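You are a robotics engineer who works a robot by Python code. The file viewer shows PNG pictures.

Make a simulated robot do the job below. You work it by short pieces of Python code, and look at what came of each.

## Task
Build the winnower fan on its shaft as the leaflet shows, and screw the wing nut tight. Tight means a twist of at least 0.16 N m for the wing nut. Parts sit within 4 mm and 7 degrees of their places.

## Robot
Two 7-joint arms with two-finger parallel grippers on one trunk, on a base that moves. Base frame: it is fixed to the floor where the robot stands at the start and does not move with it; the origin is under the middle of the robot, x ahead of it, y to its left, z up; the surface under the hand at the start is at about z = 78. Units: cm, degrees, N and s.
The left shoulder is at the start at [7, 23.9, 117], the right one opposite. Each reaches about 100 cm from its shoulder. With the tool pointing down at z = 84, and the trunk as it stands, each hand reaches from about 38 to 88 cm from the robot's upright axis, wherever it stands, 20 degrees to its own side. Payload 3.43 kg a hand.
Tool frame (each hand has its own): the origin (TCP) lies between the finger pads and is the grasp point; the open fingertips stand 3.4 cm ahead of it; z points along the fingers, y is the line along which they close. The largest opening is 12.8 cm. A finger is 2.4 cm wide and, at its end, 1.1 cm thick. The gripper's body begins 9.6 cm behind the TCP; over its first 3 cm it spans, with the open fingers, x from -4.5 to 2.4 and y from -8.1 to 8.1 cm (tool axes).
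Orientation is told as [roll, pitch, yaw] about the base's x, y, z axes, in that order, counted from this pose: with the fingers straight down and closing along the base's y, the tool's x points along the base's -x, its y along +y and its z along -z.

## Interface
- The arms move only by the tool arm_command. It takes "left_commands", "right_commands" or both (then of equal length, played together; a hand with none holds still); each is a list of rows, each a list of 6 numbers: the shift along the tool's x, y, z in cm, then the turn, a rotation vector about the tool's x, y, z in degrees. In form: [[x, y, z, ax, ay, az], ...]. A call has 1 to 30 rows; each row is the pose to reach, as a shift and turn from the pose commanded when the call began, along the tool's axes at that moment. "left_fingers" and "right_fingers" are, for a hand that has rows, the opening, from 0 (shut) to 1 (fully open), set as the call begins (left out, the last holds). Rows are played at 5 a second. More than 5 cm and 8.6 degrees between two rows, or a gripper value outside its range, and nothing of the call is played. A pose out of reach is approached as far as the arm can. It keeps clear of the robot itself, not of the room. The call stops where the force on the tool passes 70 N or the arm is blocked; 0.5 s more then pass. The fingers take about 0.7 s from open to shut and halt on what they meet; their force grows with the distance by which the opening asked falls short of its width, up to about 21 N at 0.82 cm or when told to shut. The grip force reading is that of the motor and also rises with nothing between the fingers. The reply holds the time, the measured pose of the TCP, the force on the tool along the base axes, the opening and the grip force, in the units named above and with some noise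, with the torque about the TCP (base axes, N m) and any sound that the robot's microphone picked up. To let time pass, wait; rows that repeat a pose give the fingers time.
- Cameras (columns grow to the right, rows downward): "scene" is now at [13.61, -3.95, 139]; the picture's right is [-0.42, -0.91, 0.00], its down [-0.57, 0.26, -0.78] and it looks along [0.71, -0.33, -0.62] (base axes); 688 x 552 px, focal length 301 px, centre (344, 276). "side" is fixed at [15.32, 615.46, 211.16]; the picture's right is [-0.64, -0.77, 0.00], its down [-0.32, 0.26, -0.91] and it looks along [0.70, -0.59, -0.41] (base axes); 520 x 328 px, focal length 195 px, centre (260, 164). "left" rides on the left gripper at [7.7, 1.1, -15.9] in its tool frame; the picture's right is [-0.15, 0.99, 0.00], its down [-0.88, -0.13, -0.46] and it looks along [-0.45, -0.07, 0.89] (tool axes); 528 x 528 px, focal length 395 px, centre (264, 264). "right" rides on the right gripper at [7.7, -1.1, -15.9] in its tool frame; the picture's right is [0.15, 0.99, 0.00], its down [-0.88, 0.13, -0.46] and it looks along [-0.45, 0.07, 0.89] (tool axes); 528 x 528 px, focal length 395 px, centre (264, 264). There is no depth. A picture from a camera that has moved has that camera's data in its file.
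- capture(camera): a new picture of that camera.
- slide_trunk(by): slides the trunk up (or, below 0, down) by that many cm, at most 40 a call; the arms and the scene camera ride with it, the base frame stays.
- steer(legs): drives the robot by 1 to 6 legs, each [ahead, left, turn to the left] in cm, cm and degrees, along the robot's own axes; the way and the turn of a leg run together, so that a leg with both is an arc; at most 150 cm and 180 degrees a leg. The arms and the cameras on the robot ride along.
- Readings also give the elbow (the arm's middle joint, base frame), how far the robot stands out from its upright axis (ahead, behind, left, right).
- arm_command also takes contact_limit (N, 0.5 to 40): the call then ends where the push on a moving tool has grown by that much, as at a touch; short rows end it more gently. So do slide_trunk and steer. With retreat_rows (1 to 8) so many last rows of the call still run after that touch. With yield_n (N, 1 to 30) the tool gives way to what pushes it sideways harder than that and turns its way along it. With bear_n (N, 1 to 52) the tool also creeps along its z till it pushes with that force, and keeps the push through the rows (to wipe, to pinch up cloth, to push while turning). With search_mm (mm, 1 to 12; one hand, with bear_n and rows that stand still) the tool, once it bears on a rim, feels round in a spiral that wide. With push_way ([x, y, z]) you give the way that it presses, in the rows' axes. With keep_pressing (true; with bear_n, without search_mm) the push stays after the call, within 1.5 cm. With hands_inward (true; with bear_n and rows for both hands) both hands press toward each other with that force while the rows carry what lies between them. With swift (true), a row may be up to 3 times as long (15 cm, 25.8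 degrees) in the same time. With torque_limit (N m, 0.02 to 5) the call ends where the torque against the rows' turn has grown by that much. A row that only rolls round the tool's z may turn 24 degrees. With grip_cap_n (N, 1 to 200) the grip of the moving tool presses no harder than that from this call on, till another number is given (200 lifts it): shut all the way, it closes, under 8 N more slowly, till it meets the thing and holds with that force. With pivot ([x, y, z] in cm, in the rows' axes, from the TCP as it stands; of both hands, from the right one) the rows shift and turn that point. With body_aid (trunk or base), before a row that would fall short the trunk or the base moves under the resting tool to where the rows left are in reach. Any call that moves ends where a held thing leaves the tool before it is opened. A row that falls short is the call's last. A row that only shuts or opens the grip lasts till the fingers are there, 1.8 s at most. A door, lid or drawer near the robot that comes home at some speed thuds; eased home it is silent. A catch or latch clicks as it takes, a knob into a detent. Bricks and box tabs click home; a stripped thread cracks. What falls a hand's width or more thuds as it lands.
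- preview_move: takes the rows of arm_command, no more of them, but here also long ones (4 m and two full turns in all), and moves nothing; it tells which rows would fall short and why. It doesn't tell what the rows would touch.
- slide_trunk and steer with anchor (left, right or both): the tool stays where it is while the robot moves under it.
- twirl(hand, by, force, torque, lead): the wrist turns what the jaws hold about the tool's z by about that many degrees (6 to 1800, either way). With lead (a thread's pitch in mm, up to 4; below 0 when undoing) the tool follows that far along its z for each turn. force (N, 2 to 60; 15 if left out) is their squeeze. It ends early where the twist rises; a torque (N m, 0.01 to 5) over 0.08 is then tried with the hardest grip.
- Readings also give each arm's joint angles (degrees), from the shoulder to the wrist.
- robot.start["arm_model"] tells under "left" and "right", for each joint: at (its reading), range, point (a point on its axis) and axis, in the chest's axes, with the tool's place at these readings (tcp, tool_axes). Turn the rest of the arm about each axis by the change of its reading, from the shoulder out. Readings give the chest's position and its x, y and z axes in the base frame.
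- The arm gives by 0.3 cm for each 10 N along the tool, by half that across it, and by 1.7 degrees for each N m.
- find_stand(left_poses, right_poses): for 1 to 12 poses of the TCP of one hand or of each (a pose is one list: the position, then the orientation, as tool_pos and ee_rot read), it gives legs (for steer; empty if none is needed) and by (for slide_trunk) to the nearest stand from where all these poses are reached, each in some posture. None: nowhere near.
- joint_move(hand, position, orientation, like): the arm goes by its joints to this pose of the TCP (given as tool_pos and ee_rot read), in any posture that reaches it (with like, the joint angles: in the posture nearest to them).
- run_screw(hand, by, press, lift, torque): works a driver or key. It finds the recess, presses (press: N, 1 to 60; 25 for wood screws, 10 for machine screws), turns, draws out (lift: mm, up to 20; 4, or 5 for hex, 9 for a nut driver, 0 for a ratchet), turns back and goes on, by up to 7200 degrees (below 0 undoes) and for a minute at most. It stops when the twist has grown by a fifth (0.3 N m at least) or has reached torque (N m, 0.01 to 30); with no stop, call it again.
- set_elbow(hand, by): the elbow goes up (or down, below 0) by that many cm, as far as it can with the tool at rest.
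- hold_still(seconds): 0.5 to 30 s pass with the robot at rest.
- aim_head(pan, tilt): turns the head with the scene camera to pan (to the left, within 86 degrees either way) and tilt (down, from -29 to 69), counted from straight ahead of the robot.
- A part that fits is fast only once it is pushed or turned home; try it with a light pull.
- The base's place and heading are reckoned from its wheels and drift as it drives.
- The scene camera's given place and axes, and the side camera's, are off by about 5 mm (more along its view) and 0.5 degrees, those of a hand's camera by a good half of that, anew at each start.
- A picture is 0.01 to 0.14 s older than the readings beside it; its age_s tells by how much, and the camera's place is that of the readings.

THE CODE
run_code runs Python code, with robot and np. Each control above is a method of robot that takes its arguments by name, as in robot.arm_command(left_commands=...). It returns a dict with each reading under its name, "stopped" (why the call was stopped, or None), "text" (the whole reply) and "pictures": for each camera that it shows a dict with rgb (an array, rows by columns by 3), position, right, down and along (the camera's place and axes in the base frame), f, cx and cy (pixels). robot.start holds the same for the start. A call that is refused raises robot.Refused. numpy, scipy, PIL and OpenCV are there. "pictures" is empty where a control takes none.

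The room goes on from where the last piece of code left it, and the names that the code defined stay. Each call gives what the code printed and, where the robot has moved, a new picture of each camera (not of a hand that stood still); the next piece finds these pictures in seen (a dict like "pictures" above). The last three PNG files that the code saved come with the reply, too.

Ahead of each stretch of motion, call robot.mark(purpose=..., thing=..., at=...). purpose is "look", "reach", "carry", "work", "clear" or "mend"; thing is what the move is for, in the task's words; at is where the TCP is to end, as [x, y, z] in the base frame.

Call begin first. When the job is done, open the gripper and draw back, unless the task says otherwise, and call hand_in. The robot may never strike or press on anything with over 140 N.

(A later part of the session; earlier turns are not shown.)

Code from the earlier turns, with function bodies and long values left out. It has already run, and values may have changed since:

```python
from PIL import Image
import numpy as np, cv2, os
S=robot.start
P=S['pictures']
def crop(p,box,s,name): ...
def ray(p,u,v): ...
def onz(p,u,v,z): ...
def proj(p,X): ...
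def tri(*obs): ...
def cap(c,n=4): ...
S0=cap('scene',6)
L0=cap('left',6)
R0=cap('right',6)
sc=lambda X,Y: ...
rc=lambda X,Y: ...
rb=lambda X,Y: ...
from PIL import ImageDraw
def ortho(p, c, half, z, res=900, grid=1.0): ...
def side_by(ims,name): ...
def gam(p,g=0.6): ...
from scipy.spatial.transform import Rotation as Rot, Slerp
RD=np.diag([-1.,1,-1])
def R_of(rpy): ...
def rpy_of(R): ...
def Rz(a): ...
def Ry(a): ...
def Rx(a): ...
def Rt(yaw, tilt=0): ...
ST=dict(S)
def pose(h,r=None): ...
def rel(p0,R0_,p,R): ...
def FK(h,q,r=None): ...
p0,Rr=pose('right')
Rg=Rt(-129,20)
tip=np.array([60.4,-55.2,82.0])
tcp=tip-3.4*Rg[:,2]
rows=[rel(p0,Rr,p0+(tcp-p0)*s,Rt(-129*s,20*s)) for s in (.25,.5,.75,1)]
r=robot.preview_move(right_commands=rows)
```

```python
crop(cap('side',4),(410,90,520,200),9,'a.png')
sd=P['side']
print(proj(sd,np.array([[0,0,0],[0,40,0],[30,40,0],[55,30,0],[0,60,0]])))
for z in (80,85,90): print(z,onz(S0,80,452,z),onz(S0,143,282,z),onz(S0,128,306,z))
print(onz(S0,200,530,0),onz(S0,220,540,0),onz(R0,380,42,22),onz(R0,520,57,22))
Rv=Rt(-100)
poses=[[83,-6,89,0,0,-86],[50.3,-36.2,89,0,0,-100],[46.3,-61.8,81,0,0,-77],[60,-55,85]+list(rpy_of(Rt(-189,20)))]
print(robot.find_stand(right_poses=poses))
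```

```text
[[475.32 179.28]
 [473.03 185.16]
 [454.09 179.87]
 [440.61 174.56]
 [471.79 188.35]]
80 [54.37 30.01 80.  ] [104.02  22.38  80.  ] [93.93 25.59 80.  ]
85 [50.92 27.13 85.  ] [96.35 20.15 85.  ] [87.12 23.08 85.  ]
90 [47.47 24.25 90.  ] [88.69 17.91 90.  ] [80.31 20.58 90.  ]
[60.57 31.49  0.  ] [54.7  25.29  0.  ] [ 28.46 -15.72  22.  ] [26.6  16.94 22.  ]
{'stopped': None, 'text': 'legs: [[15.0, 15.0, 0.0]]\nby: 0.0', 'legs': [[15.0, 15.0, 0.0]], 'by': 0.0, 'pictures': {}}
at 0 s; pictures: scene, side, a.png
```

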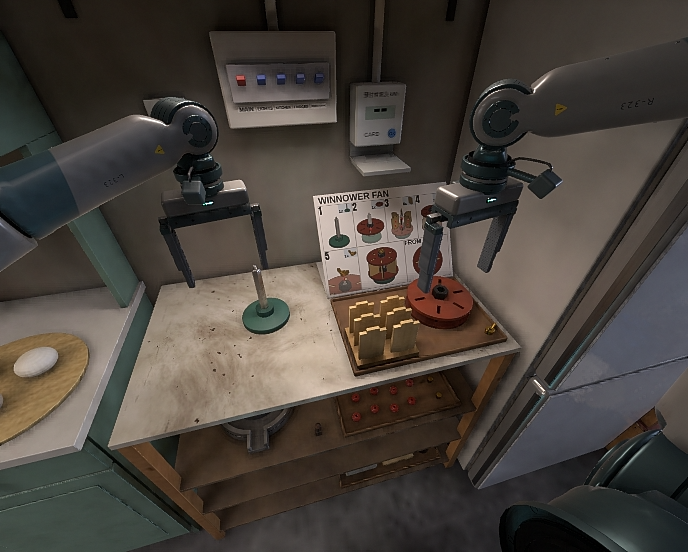

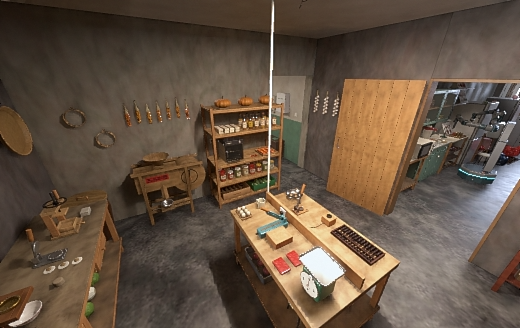

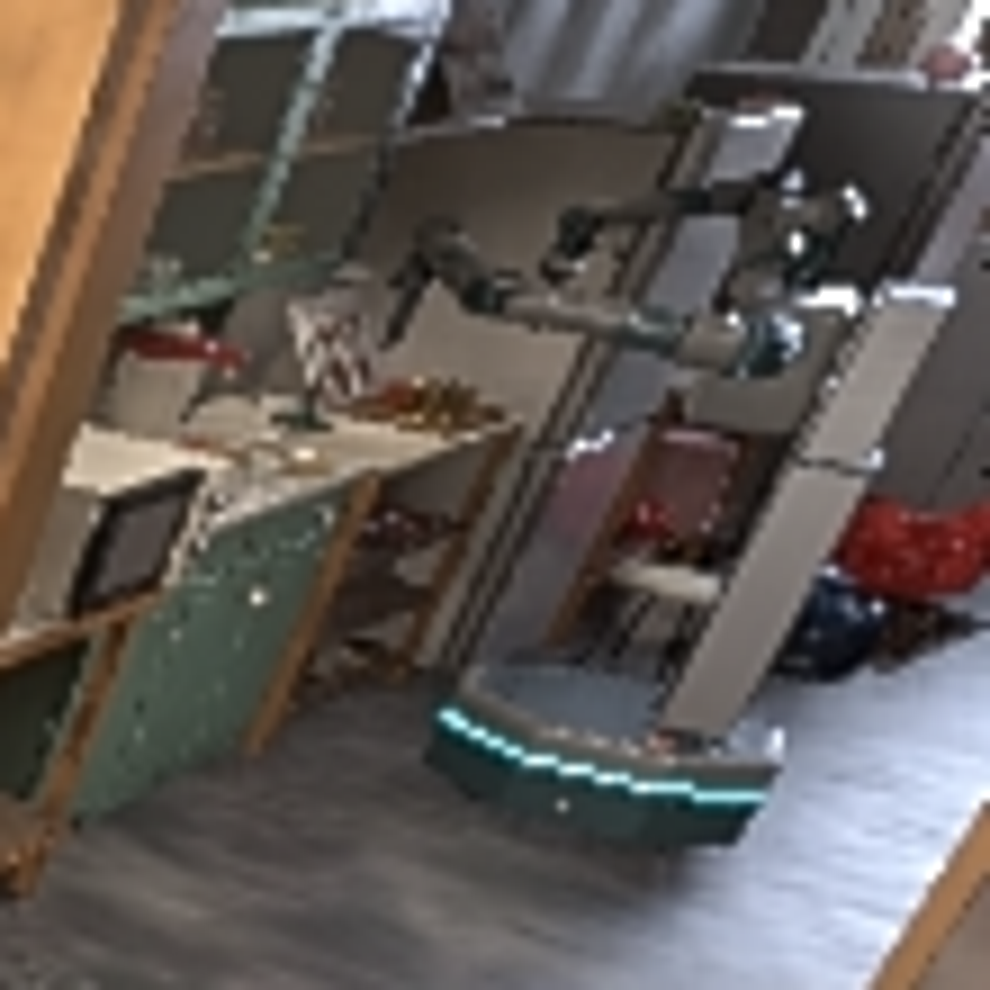

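```python
def show(r,keys=('clock','stopped','tool_pos','ee_rot','ft_force','wrist_torque','grip_width','gripper_force','joint','elbow','stands','robot x','chest pos'),h=None):
    for k,v in r.items():
        if k in('text','pictures'):continue
        if h and k.startswith('left' if h=='right' else 'right'):continue
        if any(s in k for s in keys): print(k,v)
robot.mark(purpose='reach',thing='disc',at=[54,-27,108.5])
r=robot.steer(legs=[[10,13,0]]); ST=dict(r); print(r['text'])
```

```text
clock: 2.4
left_tool_pos: [75.58, 10.34, 106.23]
left_ee_rot: [0.0, 0.1, 0.0]
left_ft_force: [-0.1, -0.1, 0.0]
left_wrist_torque: [0.01, -0.01, 0.0]
left_grip_width: 12.78
left_gripper_force: 0.0
left_joint angles: [96.5, 7.6, -79.3, 73.5, -87.1, 102.8, -113.2]
left_elbow: [59.54, 39.41, 122.58]
right_tool_pos: [53.76, -26.87, 108.43]
right_ee_rot: [0.1, 0.1, 0.0]
right_ft_force: [0.1, 0.0, 0.7]
right_wrist_torque: [0.01, -0.01, 0.04]
right_grip_width: 12.81
right_gripper_force: 0.1
right_joint angles: [-16.5, 123.2, 22.1, 123.6, -61.6, 74.9, -139.0]
right_elbow: [26.67, -46.12, 139.58]
trunk travel left (down, up): [-65.0, 29.0]
robot x, y, heading: [9.86, 12.93, 0.3]
stands out: [71.0, 29.9, 33.9, 68.2]
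chest position: [10.24, 12.79, 117.05]
chest axes: [[1.0, 0.0, -0.0039], [0.0, 1.0, 0.0017], [0.0039, -0.0017, 1.0]]
head pan, tilt: [-24.7, 38.3]
at 2 s; pictures: scene, right, left, side
```

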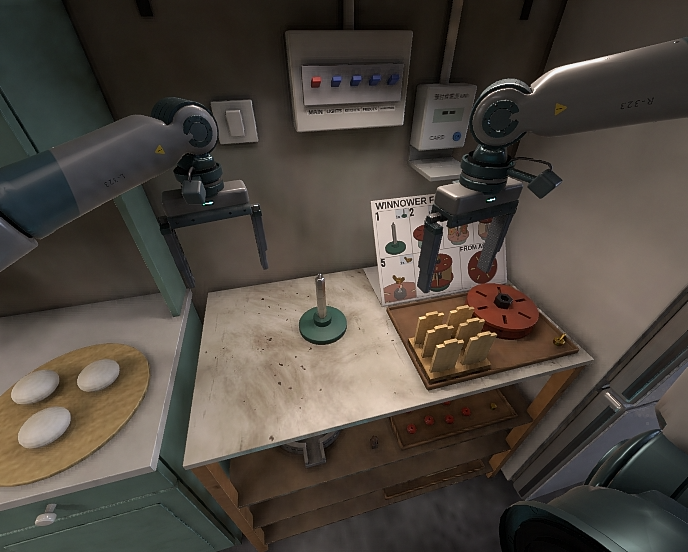

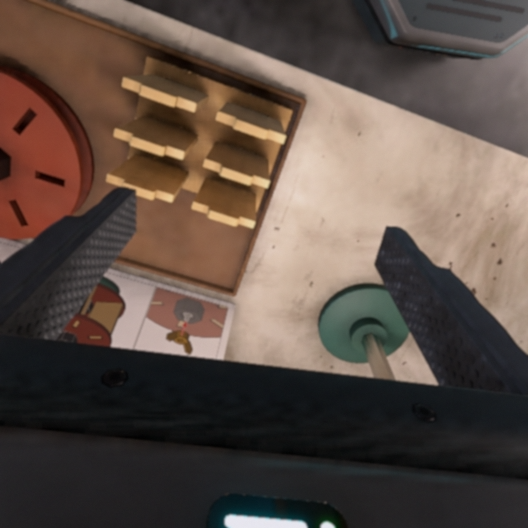

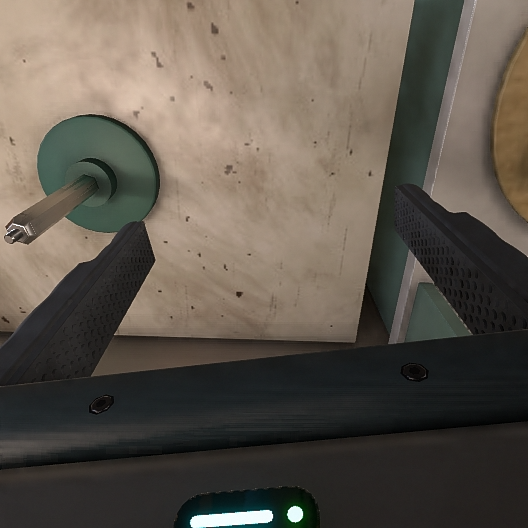

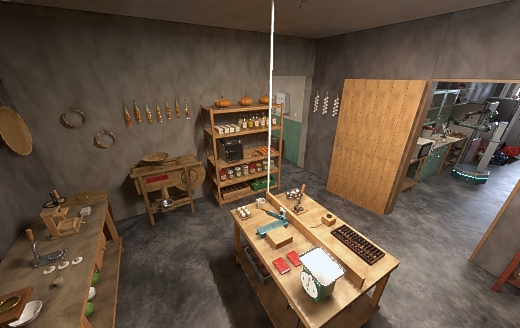

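```python
S1=cap('scene',4);L1=cap('left',4);R1=cap('right',4)
for p,q in ((S0,S1),(L0,L1),(R0,R1)): print(q['position']-p['position'],(q['along']-p['along'])*1000,(q['right']-p['right'])*1000)
for h,p,r_ in (('left',L0,S),('left',L1,ST),('right',R0,S),('right',R1,ST)):
    t,R=pose(h,r_);print(h,R.T@(p['position']-t),np.round(R.T@p['along']*1000,1),np.round(R.T@p['right']*1000,1))
crop(S1,(365,190,515,310),8,'a.png')
crop(gam(R1,.8),(90,45,310,245),5.5,'b.png')
side_by([Image.fromarray(gam(R1,.6)['rgb']).crop((90,175,160,245)).resize((700,700),Image.BICUBIC),Image.fromarray(gam(R1,.6)['rgb']).crop((360,215,430,285)).resize((700,700),Image.BICUBIC)],'c.png')
```

```text
[ 9.82 12.99  0.  ] [ 0.  0. -0.] [0. 0. 0.]
[ 9.92 13.16 -0.01] [-1.9  2.4 -1.2] [-3.1  0.5  0.8]
[ 9.78 13.03  0.03] [-0.5 -0.4 -0.3] [2.2 0.4 0.8]
left [  7.91   1.02 -15.95] [-451.6  -65.8  889.8] [-147.6  989.    -1.8]
left [  7.63   1.27 -15.77] [-449.7  -63.4  891. ] [-144.5  989.5   -2.6]
right [  7.68  -1.22 -15.91] [-451.5   66.4  889.8] [148.3 988.9   1.4]
right [  7.61  -1.21 -15.99] [-451.    66.   890.1] [146.1 989.3   0.6]
at 2 s; pictures: a.png, b.png, c.png
```

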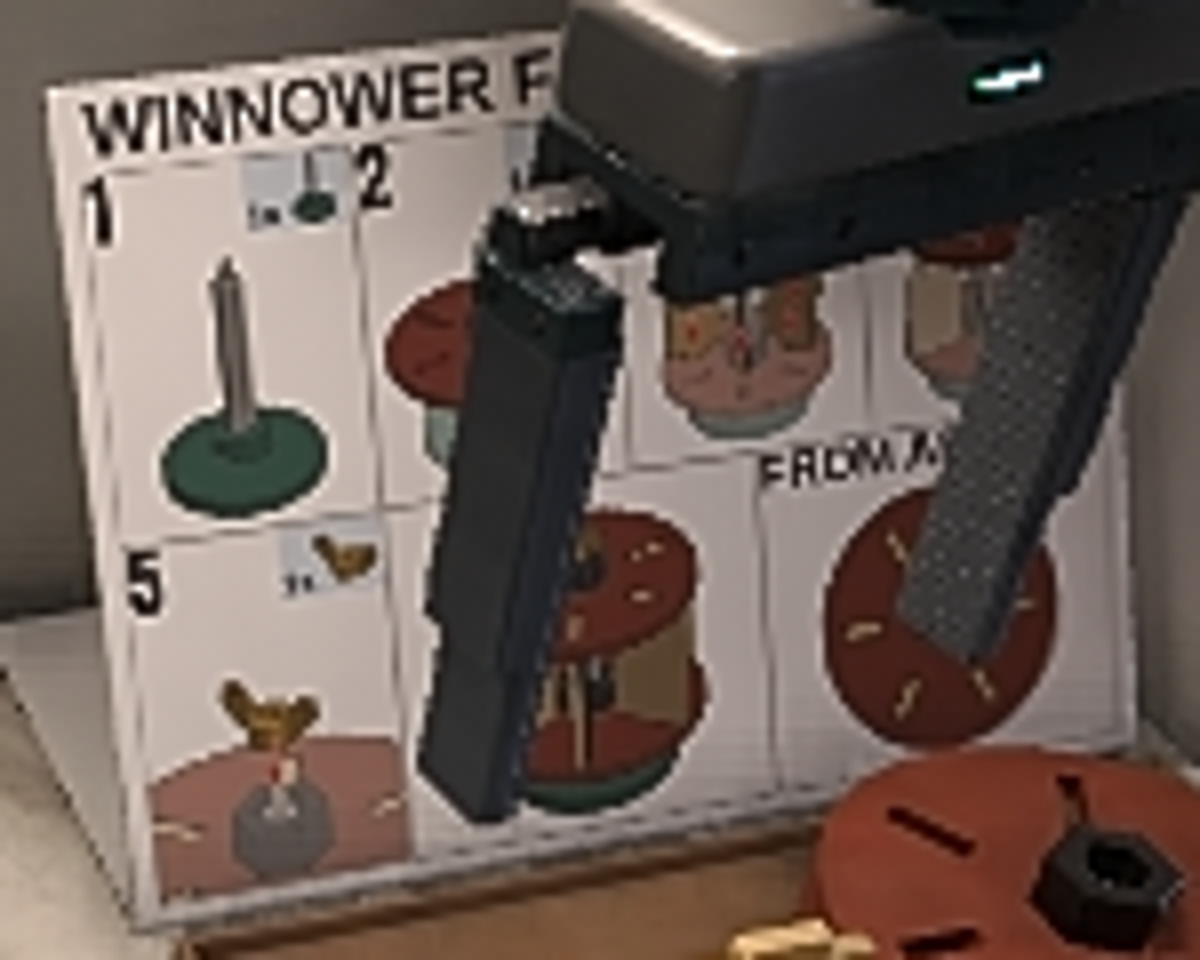

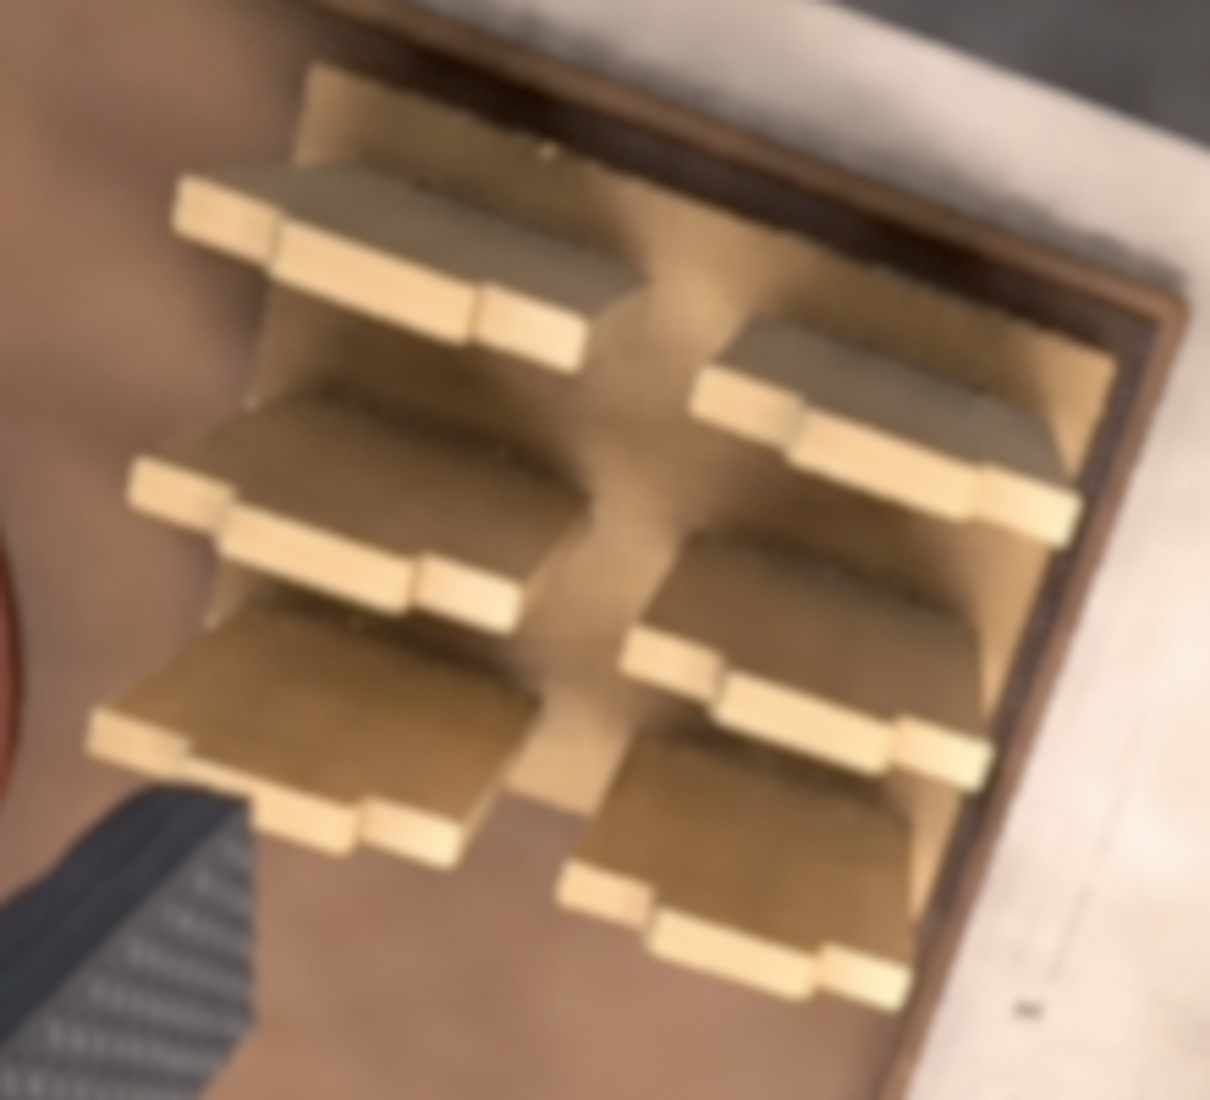

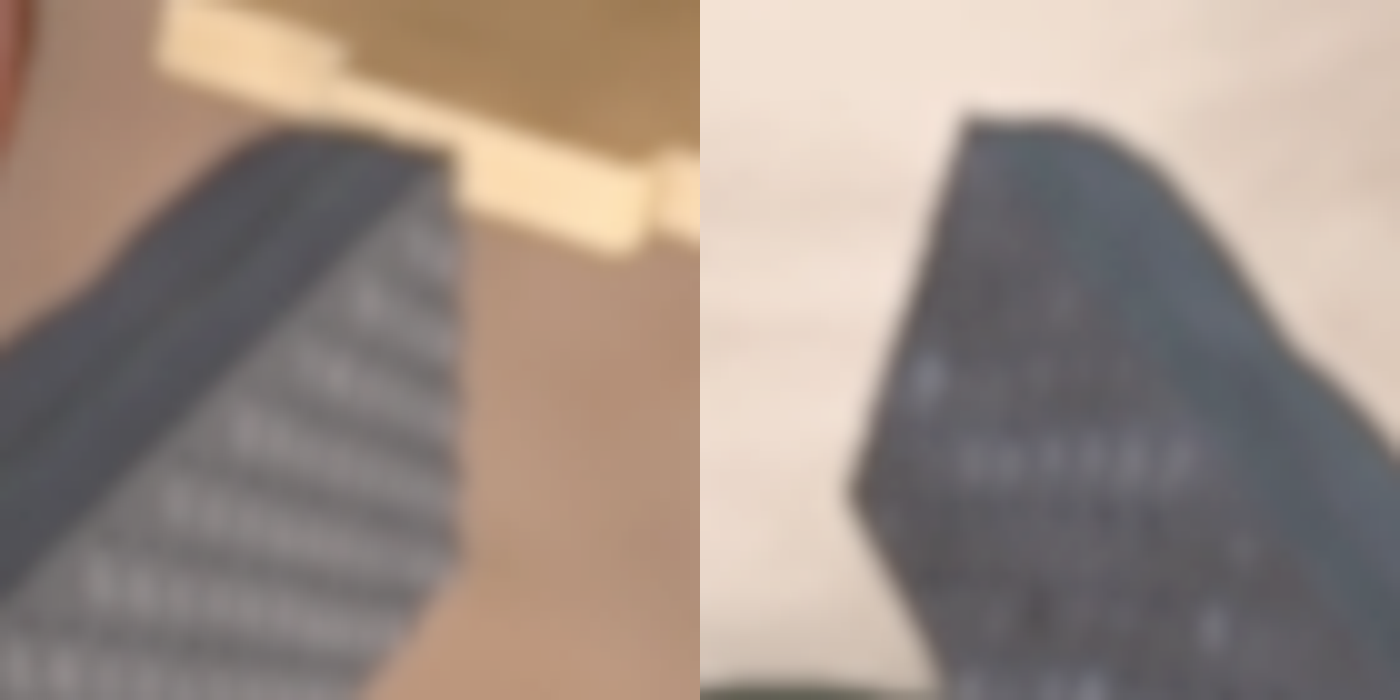

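```python
def orth(M):
    u,s,v=np.linalg.svd(M);return u@v
def camR(p): return orth(np.stack([p['right'],p['down'],p['along']],1))
# nominal mounts (tool frame)
def mount(sg):
    al=np.array([-0.4512,0.0655*sg,0.890]);ri=np.array([0.147*sg,0.989,0.0015*sg]);al/=np.linalg.norm(al);ri-=al*(ri@al);ri/=np.linalg.norm(ri)
    return np.array([7.7,-1.1*sg,-15.9]),np.stack([ri,np.cross(al,ri),al],1)
MNT={'right':mount(1),'left':mount(-1)}
def cam_at(h,t,R):
    m,M=MNT[h];C=R@M
    return dict(position=t+R@m,right=C[:,0],down=C[:,1],along=C[:,2],f=394.8,cx=264,cy=264)
def tool_from(h,p):
    m,M=MNT[h];R=camR(p)@M.T;return p['position']-R@m,R
for h,p in (('left',L0),('left',L1),('right',R0),('right',R1)):
    t,R=tool_from(h,p);print(h,t,rpy_of(R))
c=cam_at('right',np.zeros(3),np.eye(3))
print(proj(c,np.array([[1.2,-6.4,3.4],[-1.2,-6.4,3.4],[1.2,6.4,3.4],[-1.2,6.4,3.4]])))
SH=np.array([77.4,-8.6])
az=108
RW=Rt(az,79)
cw=np.array([*(SH+33*np.array([np.cos(np.radians(az)),np.sin(np.radians(az))])),104.])
tw=cw-RW@MNT['left'][0]; print(tw,rpy_of(RW),'wrist',tw-23.6*RW[:,2])
c=cam_at('left',tw,RW)
a=np.radians(np.arange(0,360,45));ring=lambda r,z:np.stack([SH[0]+r*np.cos(a),SH[1]+r*np.sin(a),0*a+z],1)
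print(proj(c,ring(9,80.7)).T,proj(c,ring(9,96)).T,proj(c,np.array([*SH,94.4])))
def smooth(n,e=0.25):
    # nearly even steps with soft start and end
    t=(np.arange(n)+.5)/n; w=np.minimum(1,np.minimum(t,1-t)/e*.7+.3); return np.cumsum(w)/w.sum()
def bez(Ps,s):
    Ps=[np.array(x,float) for x in Ps]
    while len(Ps)>1: Ps=[(1-s)*a+s*b for a,b in zip(Ps[:-1],Ps[1:])]
    return Ps[0]
def steps(rows):
    rows=np.array([[0]*6]+rows);d=np.linalg.norm(np.diff(rows[:,:3],axis=0),axis=1)
    Rs=Rot.from_rotvec(rows[:,3:],degrees=True);an=np.degrees((Rs[:-1].inv()*Rs[1:]).magnitude());return d.max(),an.max()
pl,Rl=tool_from('left',L1);pr,Rr=tool_from('right',R1)
ss=smooth(27,.15)
Rg=Rt(-189,20); pre=np.array([60.4,-55.2,86.3])-3.4*Rg[:,2]
rrows=[rel(pr,Rr,bez([pr,[56,-45,108],[59,-55,104],pre],s),Rt(-189*s,20*s)) for s in ss]
lrows=[rel(pl,Rl,bez([pl,[74,14,106],tw+[0,3,4],tw],s),Rt(az*s,79*s)) for s in ss]
print(steps(rrows),steps(lrows),pre)
print(robot.preview_move(left_commands=lrows,right_commands=rrows)['text'])
```

```text
left [ 65.74  -2.66 106.11] [-0.    0.07 -0.04]
left [ 75.62  10.55 106.08] [0.07 0.21 0.14]
right [ 44.08 -40.   108.49] [0.12 0.08 0.08]
right [ 53.85 -26.97 108.52] [ 0.16  0.12 -0.05]
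[[140.85 188.59]
 [140.56 232.52]
 [388.49 223.92]
 [375.85 264.38]]
[72.62  9.68 93.41] [  0.  79. 108.] wrist [65.46 31.71 97.91]
[[207.32 206.87 262.55 341.98 378.94 357.59 305.06 247.93]
 [238.37 278.33 304.15 289.7  246.95 210.92 197.89 208.34]] [[165.69 157.05 226.27 336.29 386.35 357.83 292.13 220.72]
 [ 91.71 116.63 126.72 106.51  74.47  56.34  56.01  69.17]] [268.97 104.8 ]
(np.float64(2.0093655189188837), np.float64(7.864689520283456)) (np.float64(0.729516212843584), np.float64(5.5367410416389875)) [ 59.25 -55.02  89.49]
right hand would fall short: row 25, 26, 27 (row 25: joint 1, 7 at its end (1 is at the shoulder); short by 0.7 cm and 183.0 degrees; another posture of the arm reaches the last pose; with body_aid the robot looks for a place from which the rows are in reach)
at 2 s; pictures: scene, side
```

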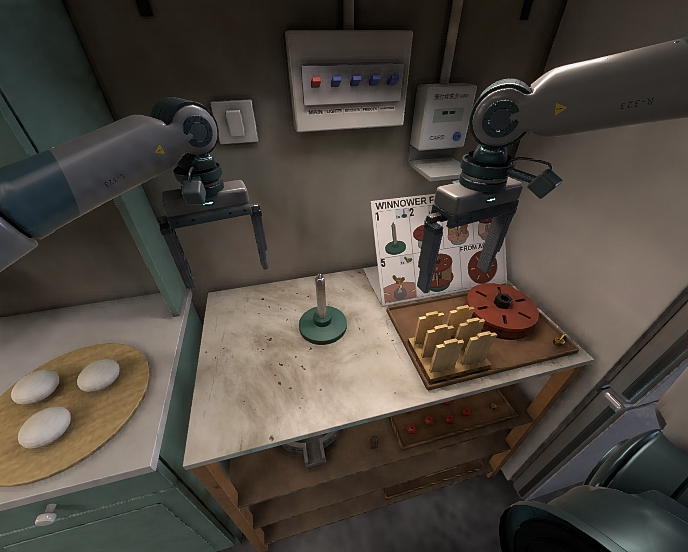

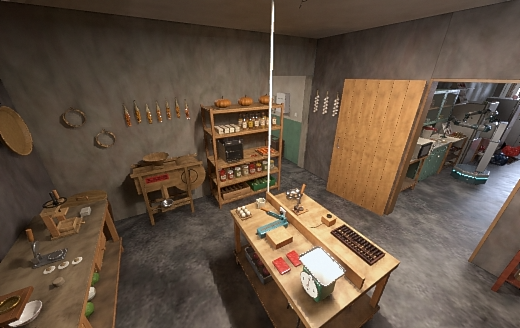

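```python
def unwrap(rows):
    out=[];prev=np.zeros(3)
    for r_ in rows:
        v=np.array(r_[3:],float);n=np.linalg.norm(v)
        if n>1e-6:
            w=v*(n-360)/n
            if np.linalg.norm(w-prev)<np.linalg.norm(v-prev): v=w
        prev=v;out.append([float(x) for x in list(r_[:3])+list(v)])
    return out
rrows=unwrap(rrows);lrows=unwrap(lrows)
print(robot.preview_move(left_commands=lrows,right_commands=rrows)['text'])
def shift(a,b,box):
    x0,y0,x1,y1=box
    A=cv2.cvtColor(a['rgb'],cv2.COLOR_RGB2GRAY).astype(np.float32)[y0:y1,x0:x1];B=cv2.cvtColor(b['rgb'],cv2.COLOR_RGB2GRAY).astype(np.float32)[y0:y1,x0:x1]
    W=np.eye(2,3,dtype=np.float32);cc,W=cv2.findTransformECC(A,B,W,cv2.MOTION_TRANSLATION);return cc,W[:,2]
print(shift(S0,S1,(168,188,240,212)),shift(S0,S1,(170,108,208,160)),shift(S0,S1,(478,95,520,150)),shift(S0,S1,(455,185,510,208)))
for a_,b_,h in ((L0,L1,'left'),(R0,R1,'right')):
    print(proj(S0,a_['position']),proj(S1,b_['position']))
```

```text
every row is in reach
(0.808239957848411, array([ 0.41, -0.05], dtype=float32)) (0.9273587881005023, array([ 0.41, -0.09], dtype=float32)) (0.7583698723191108, array([-0.08, -0.21], dtype=float32)) (0.9529554448883897, array([ 0.01, -0.26], dtype=float32))
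[193.04 194.17] [191.69 194.15]
[539.27 186.36] [539.43 186.28]
at 2 s; pictures: scene, side
```

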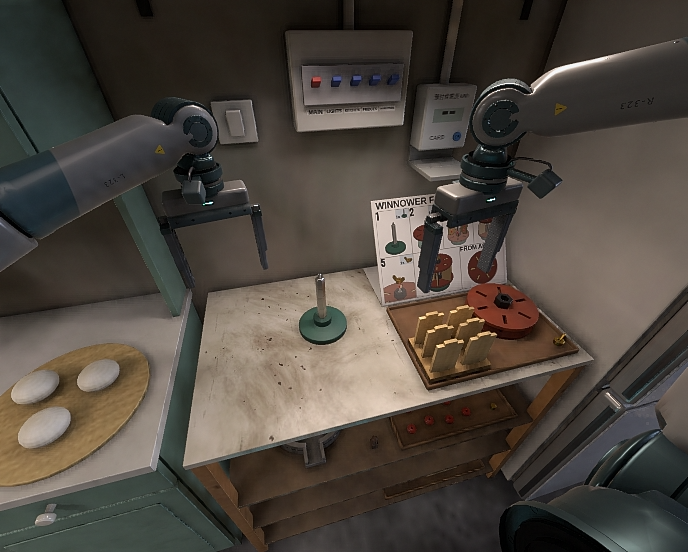

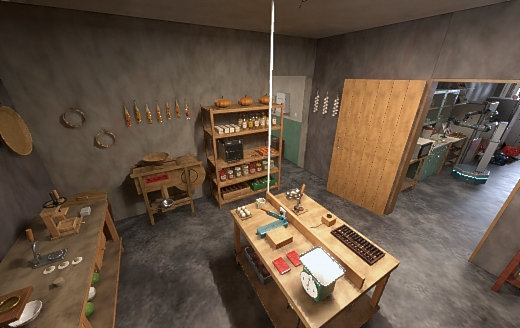

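```python
def Rmean(Rs): return Rot.from_matrix(np.array(Rs)).mean().as_matrix()
CMD={}
dv=np.array([9.82,12.99,0])
for h,a_,b_ in (('left',L0,L1),('right',R0,R1)):
    ts=[pose(h,S)[0]+dv,pose(h,ST)[0],tool_from(h,a_)[0]+dv,tool_from(h,b_)[0]]
    CMD[h]=(np.mean(ts,0),Rmean([pose(h,S)[1],pose(h,ST)[1],tool_from(h,a_)[1],tool_from(h,b_)[1]]))
    print(CMD[h][0],rpy_of(CMD[h][1]))
LOG=[]
def go(right=None,left=None,rf=None,lf=None,preview=False,quiet=False,**kw):
    global ST
    args={}
    for h,path,f in (('right',right,rf),('left',left,lf)):
        if path is None: continue
        rows=unwrap([rel(*CMD[h],np.array(p,float),R) for p,R in path]);args[h+'_commands']=rows
        if f is not None and not preview: args[h+'_fingers']=f/12.8
        if preview: print(h,steps(rows))
    if preview:
        print(robot.preview_move(**args)['text']);return
    r=robot.arm_command(**args,**kw);ST=dict(r)
    for h,path in (('right',right),('left',left)):
        if path is None: continue
        CMD[h]=(np.array(path[-1][0],float),path[-1][1])
        t,R=pose(h,r);e=t-CMD[h][0];er=Rot.from_matrix(R@CMD[h][1].T).as_rotvec(degrees=True)
        LOG.append((h,CMD[h],t,R,r['stopped']))
        if not quiet: print(h,'t',r['clock'],'pos',t,'err',e,er,'F',r[h+'_ft_force'],'T',r[h+'_wrist_torque'],'grip',r[h+'_grip_width'],r[h+'_gripper_force'],'stop',r['stopped'])
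    known=('stopped','text','pictures','clock','trunk','robot x','stands','chest','head pan','tool_pos','ee_rot','ft_force','wrist_torque','grip_width','gripper_force','joint angles','elbow')
    ex={k:v for k,v in r.items() if not any(s in k for s in known)}
    if ex: print('   ',ex)
    return r
pr,Rr=CMD['right'];pl,Rl=CMD['left']
robot.mark(purpose='reach',thing='first disc',at=list(map(float,pre)))
r=go(right=[(bez([pr,[56,-45,108],[59,-55,104],pre],s),Rt(-189*s,20*s)) for s in ss],left=[(bez([pl,[74,14,106],tw+[0,3,4],tw],s),Rt(az*s,79*s)) for s in ss],rf=7.0)
print(r['text'],r['pictures'].keys())
```

```text
[ 75.63  10.41 106.12] [0.02 0.12 0.03]
[ 53.84 -26.94 108.48] [0.12 0.1  0.01]
right t 5.9 pos [ 56.22 -42.27 106.55] err [-3.03 12.75 17.06] [-12.86   9.11 124.93] F [-0.1, 0.3, -0.4] T [0.04, 0.03, -0.02] grip 7.01 0.0 stop stopped in row 12 (left hand): the arm was blocked; the commanded pose is now the measured one
left t 5.9 pos [ 72.61  10.23 103.75] err [-0.01  0.55 10.34] [ 53.92 -18.99 -68.36] F [-0.4, -0.7, -0.4] T [0.03, -0.06, -0.01] grip 12.78 0.0 stop stopped in row 12 (left hand): the arm was blocked; the commanded pose is now the measured one
    {"left joints allow a turn about the tool's z of": [90.0, -290.0], "right joints allow a turn about the tool's z of": [300.0, -70.0], 'the left forearm leant on something, up to 67 N': '', 'stops so far': 1}
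clock: 5.9
left_tool_pos: [72.61, 10.23, 103.75]
left_ee_rot: [-0.3, 25.5, 33.6]
left_ft_force: [-0.4, -0.7, -0.4]
left_wrist_torque: [0.03, -0.06, -0.01]
left_grip_width: 12.78
left_gripper_force: 0.0
left_joint angles: [93.2, 11.6, -81.5, 67.6, -64.8, 98.1, -86.0]
left_elbow: [59.19, 42.05, 119.58]
right_tool_pos: [56.22, -42.27, 106.55]
right_ee_rot: [0.2, 7.2, -63.4]
right_ft_force: [-0.1, 0.3, -0.4]
right_wrist_torque: [0.04, 0.03, -0.02]
right_grip_width: 7.01
right_gripper_force: 0.0
right_joint angles: [-11.3, 118.0, 4.4, 101.0, -57.1, 79.2, -106.0]
right_elbow: [23.68, -48.66, 136.06]
left joints allow a turn about the tool's z of: [90.0, -290.0]
right joints allow a turn about the tool's z of: [300.0, -70.0]
the left forearm leant on something, up to 67 N
trunk travel left (down, up): [-64.9, 29.1]
robot x, y, heading: [9.94, 13.16, -0.3]
stands out: [77.6, 29.9, 37.0, 69.8]
chest position: [10.37, 12.69, 116.78]
chest axes: [[1.0, -0.0028, -0.004], [0.0028, 1.0, 0.0021], [0.004, -0.0022, 1.0]]
head pan, tilt: [-24.7, 38.3]
hardest press of base, trunk or arm so far: 64 N
stops so far: 1
stopped in row 12 (left hand): the arm was blocked; the commanded pose is now the measured one dict_keys([])
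at 6 s; hardest press of base, trunk or arm so far: 64 N; pictures: scene, right, left, side
```

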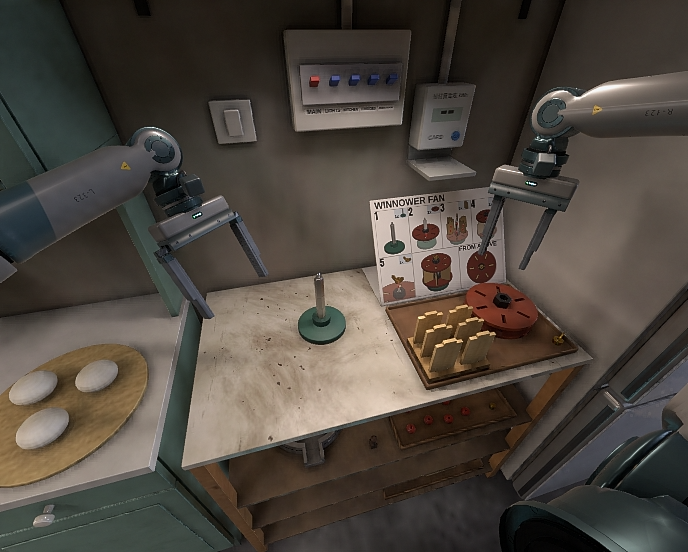

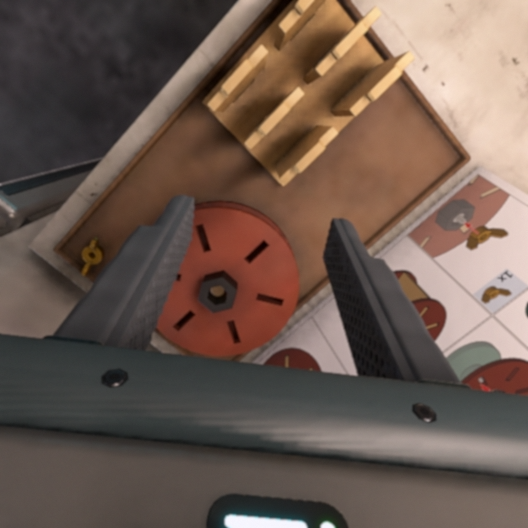

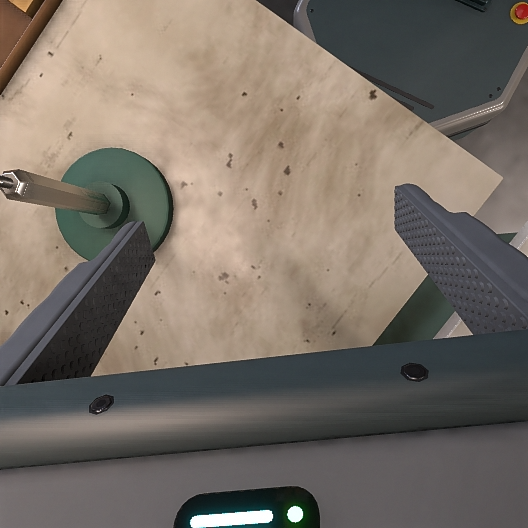

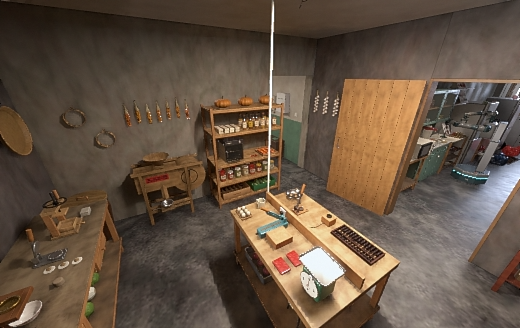

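```python
S2=cap('scene',4);L2=cap('left',4);R2=cap('right',4)
for h,p in (('left',L2),('right',R2)):
    CMD[h]=((pose(h)[0]+tool_from(h,p)[0])/2,Rmean([pose(h)[1],tool_from(h,p)[1]])); print(h,CMD[h][0],rpy_of(CMD[h][1]),pose(h)[0]-tool_from(h,p)[0])
side_by([Image.fromarray(gam(p,.6)['rgb']).crop((0,0,230,340)).resize((575,850),Image.BICUBIC) for p in (S0,S1,S2)],'a.png')
t,R,pts=FK('left',ST['left_joint angles']);print(t,np.array(pts))
crop(gam(R2,.8),(330,160,528,400),4,'b.png')
crop(S2,(365,185,515,310),8,'c.png')
```

```text
left [ 72.57  10.33 103.7 ] [-0.3  25.52 33.61] [ 0.09 -0.21  0.1 ]
right [ 56.22 -42.35 106.54] [  0.29   7.19 -63.43] [-0.    0.17  0.02]
[ 72.31  10.5  103.97] [[ 16.97  29.2  116.82]
 [ 16.99  36.81 116.82]
 [ 29.56  39.36 117.52]
 [ 59.52  42.14 119.68]
 [ 68.13  35.11 121.45]
 [ 80.63  16.33 125.27]
 [ 78.7   14.96 120.31]]
at 6 s; hardest press of base, trunk or arm so far: 64 N; pictures: a.png, b.png, c.png
```

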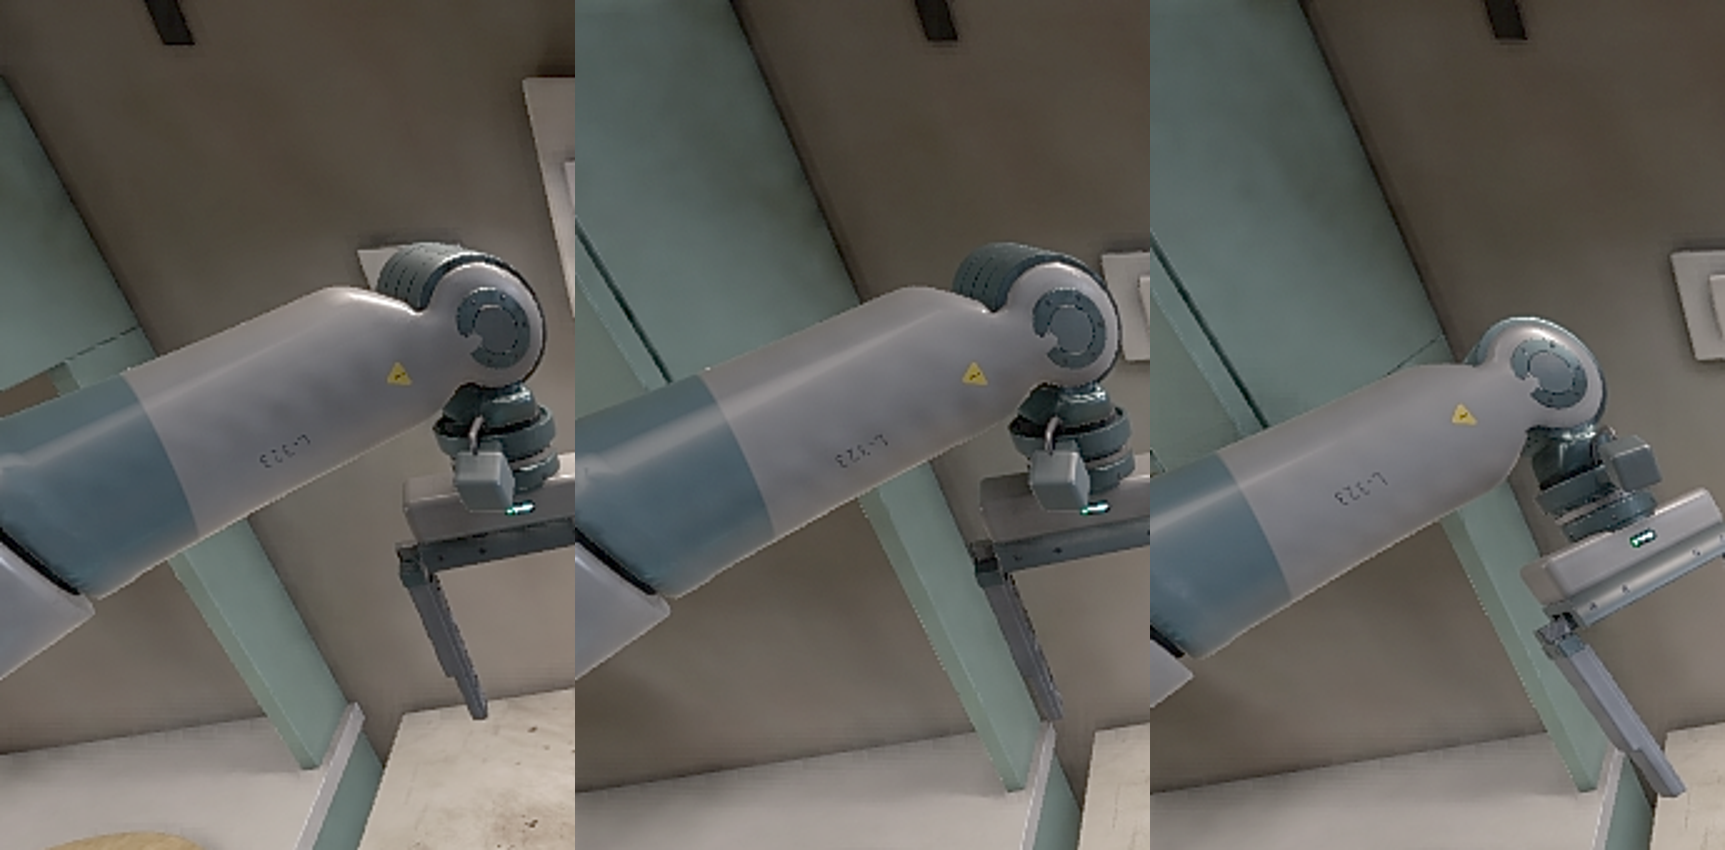

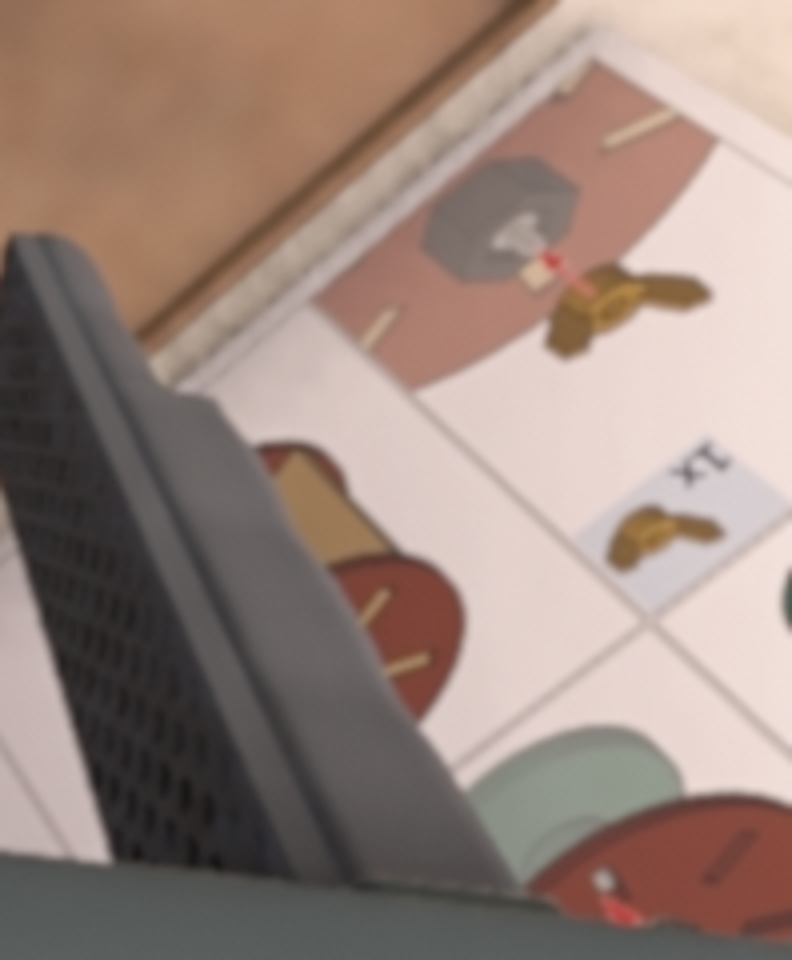

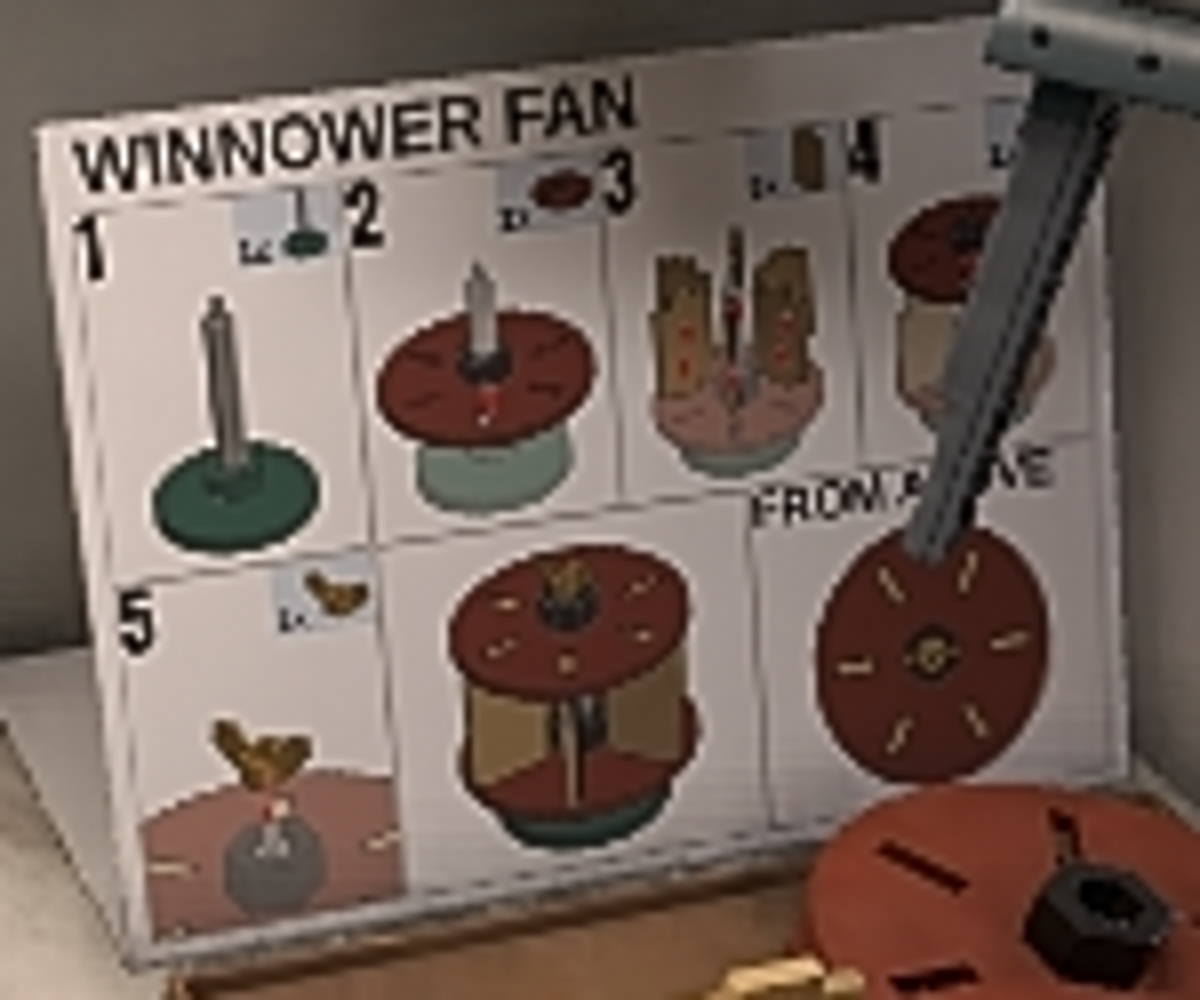

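```python
B,e=tri((S0,55,131),(S2,116,135));print(B,e)
print(tri((S0,143,282),(S2,189.5,290)))
n=np.array([0.177,0.984,0])
def onplane(p,u,v,n,X0):
    o,d=ray(p,u,v);return o+d*((X0-o)@n)/(d@n)
for u,v in ((0,93),(47,171)): print(onplane(S2,u,v,n,B))
print(onplane(S0,0,156,n,B))
pl,Rl=CMD['left']
w0=pl-23.6*Rl[:,2]; w1=tw-23.6*RW[:,2]
print(w0,w1)
ss=smooth(24,.15)
lpath=[]
for s in ss:
    R=Rt(33.6+(az-33.6)*s,25.5+(79-25.5)*s); w=bez([w0,w0+[-12,-3,-3],[62,24,108],w1],s); lpath.append((w+23.6*R[:,2],R))
for p,R in lpath[::2]:
    print(p-23.6*R[:,2],p,'tips',p+R@[0,7,3.4],p+R@[0,-7,3.4], round(min(np.linalg.norm((p+R@[0,y,z])[:2]-SH) for y in (-7.5,7.5) for z in (3.4,0,-5)),1))
pr,Rr=CMD['right']
rpath=[(bez([pr,[57.5,-50,104],[59.2,-55,100],pre],s),Rt(-63.4+(-189+63.4)*s,7.2+(20-7.2)*s)) for s in ss]
go(right=rpath,left=lpath,preview=True)
```

```text
[104.79  23.73 122.76] [array([-0. ,  0.1]), array([-0.1, -0.1])]
(array([102.72,  22.02,  80.8 ]), [array([-0.1,  0.1]), array([ 0. , -0.1])])
[ 78.24  28.5  133.62]
[ 78.08  28.53 124.41]
[ 85.9   27.13 123.08]
[ 80.97  16.07 125.  ] [65.46 31.71 97.91]
[ 80.31  15.91 124.82] [ 71.68   9.88 103.7 ] tips [ 66.43  14.75 100.65] [ 74.45   3.28 100.65] 11.8
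[ 78.1   15.6  124.04] [ 69.05   8.07 103.58] tips [ 63.27  12.37 100.63] [ 72.22   1.61 100.63] 11.0
[ 75.17  15.68 122.5 ] [ 65.9    5.88 103.13] tips [ 59.48   9.28 100.34] [ 69.65  -0.34 100.34] 10.8
[ 72.52  16.32 120.51] [ 63.53   4.17 102.38] tips [56.61  6.59 99.77] [67.86 -1.74 99.77] 11.2
[ 70.2   17.45 118.16] [ 62.     2.99 101.41] tips [54.73  4.36 99.  ] [66.9  -2.55 99.  ] 11.6
[ 68.25  18.98 115.52] [ 61.31   2.36 100.28] tips [53.85  2.66 98.08] [66.77 -2.74 98.08] 11.6
[ 66.68  20.83 112.66] [61.45  2.28 99.03] tips [53.96  1.51 97.07] [67.44 -2.29 97.07] 11.3
[ 65.53  22.92 109.65] [62.4   2.78 97.75] tips [55.04  0.95 96.03] [68.87 -1.19 96.03] 10.9
[ 64.82  25.16 106.56] [64.11  3.84 96.47] tips [57.01  1.   95.02] [71.    0.53 95.02] 10.9
[ 64.57  27.47 103.47] [66.5   5.42 95.27] tips [59.81  1.64 94.09] [73.76  2.86 94.09] 11.9
[ 64.81  29.75 100.48] [69.49  7.48 94.21] tips [63.31  2.83 93.3 ] [77.01  5.71 93.3 ] 14.4
[65.28 31.28 98.47] [71.88  9.16 93.57] tips [66.13  3.97 92.87] [79.54  7.98 92.87] 16.9
right (np.float64(1.2660661206918782), np.float64(5.8690591228747975))
left (np.float64(2.020475577893475), np.float64(4.259832561503429))
every row is in reach
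at 6 s; hardest press of base, trunk or arm so far: 64 N; pictures: scene, side
```

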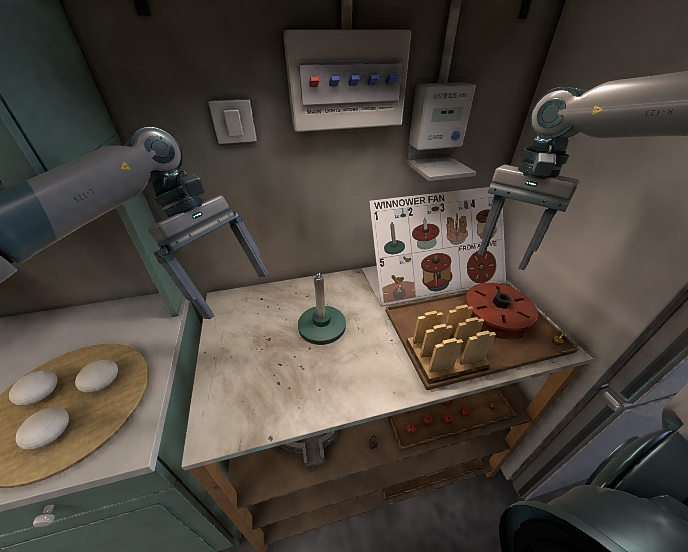

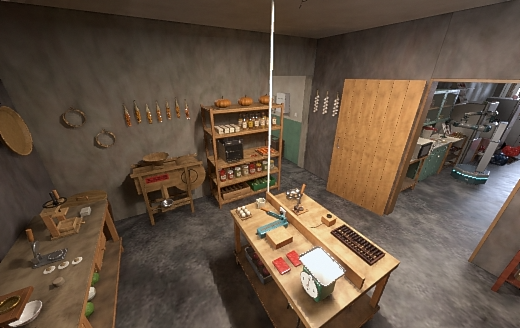

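```python
robot.mark(purpose='reach',thing='first disc',at=list(map(float,pre)))
r=go(right=rpath,left=lpath)
show(r,keys=('joint ang','elbow','stands','robot x','chest'))
```

```text
right t 12.1 pos [ 58.97 -54.91  89.9 ] err [-0.28  0.11  0.41] [-0.29 -0.05 -0.  ] F [-0.3, -0.2, -0.3] T [-0.02, 0.01, 0.0] grip 7.01 0.0 stop None
left t 12.1 pos [72.4   9.67 93.62] err [-0.22 -0.01  0.21] [-0.29 -0.09 -0.2 ] F [0.3, 0.1, 0.4] T [0.03, 0.01, 0.01] grip 12.78 0.1 stop None
    {"left joints allow a turn about the tool's z of": [140.0, -350.0], "right joints allow a turn about the tool's z of": [270.0, -190.0], 'the left forearm leant on something, up to 5 N': '', 'stops so far': 1}
left_joint angles [57.6, 38.3, -74.1, 106.2, -83.5, 14.7, -32.7]
left_elbow [47.58, 60.91, 98.59]
right_joint angles [-23.1, 124.7, -26.4, 100.4, -53.1, 19.3, 0.5]
right_elbow [28.31, -47.34, 136.89]
robot x, y, heading [9.94, 13.15, -0.3]
stands out [70.8, 29.9, 55.7, 73.9]
chest position [10.17, 12.62, 116.85]
chest axes [[1.0, -0.0031, -0.0033], [0.0031, 1.0, 0.0012], [0.0033, -0.0012, 1.0]]
at 12 s; hardest press of base, trunk or arm so far: 64 N; pictures: scene, right, left, side
```

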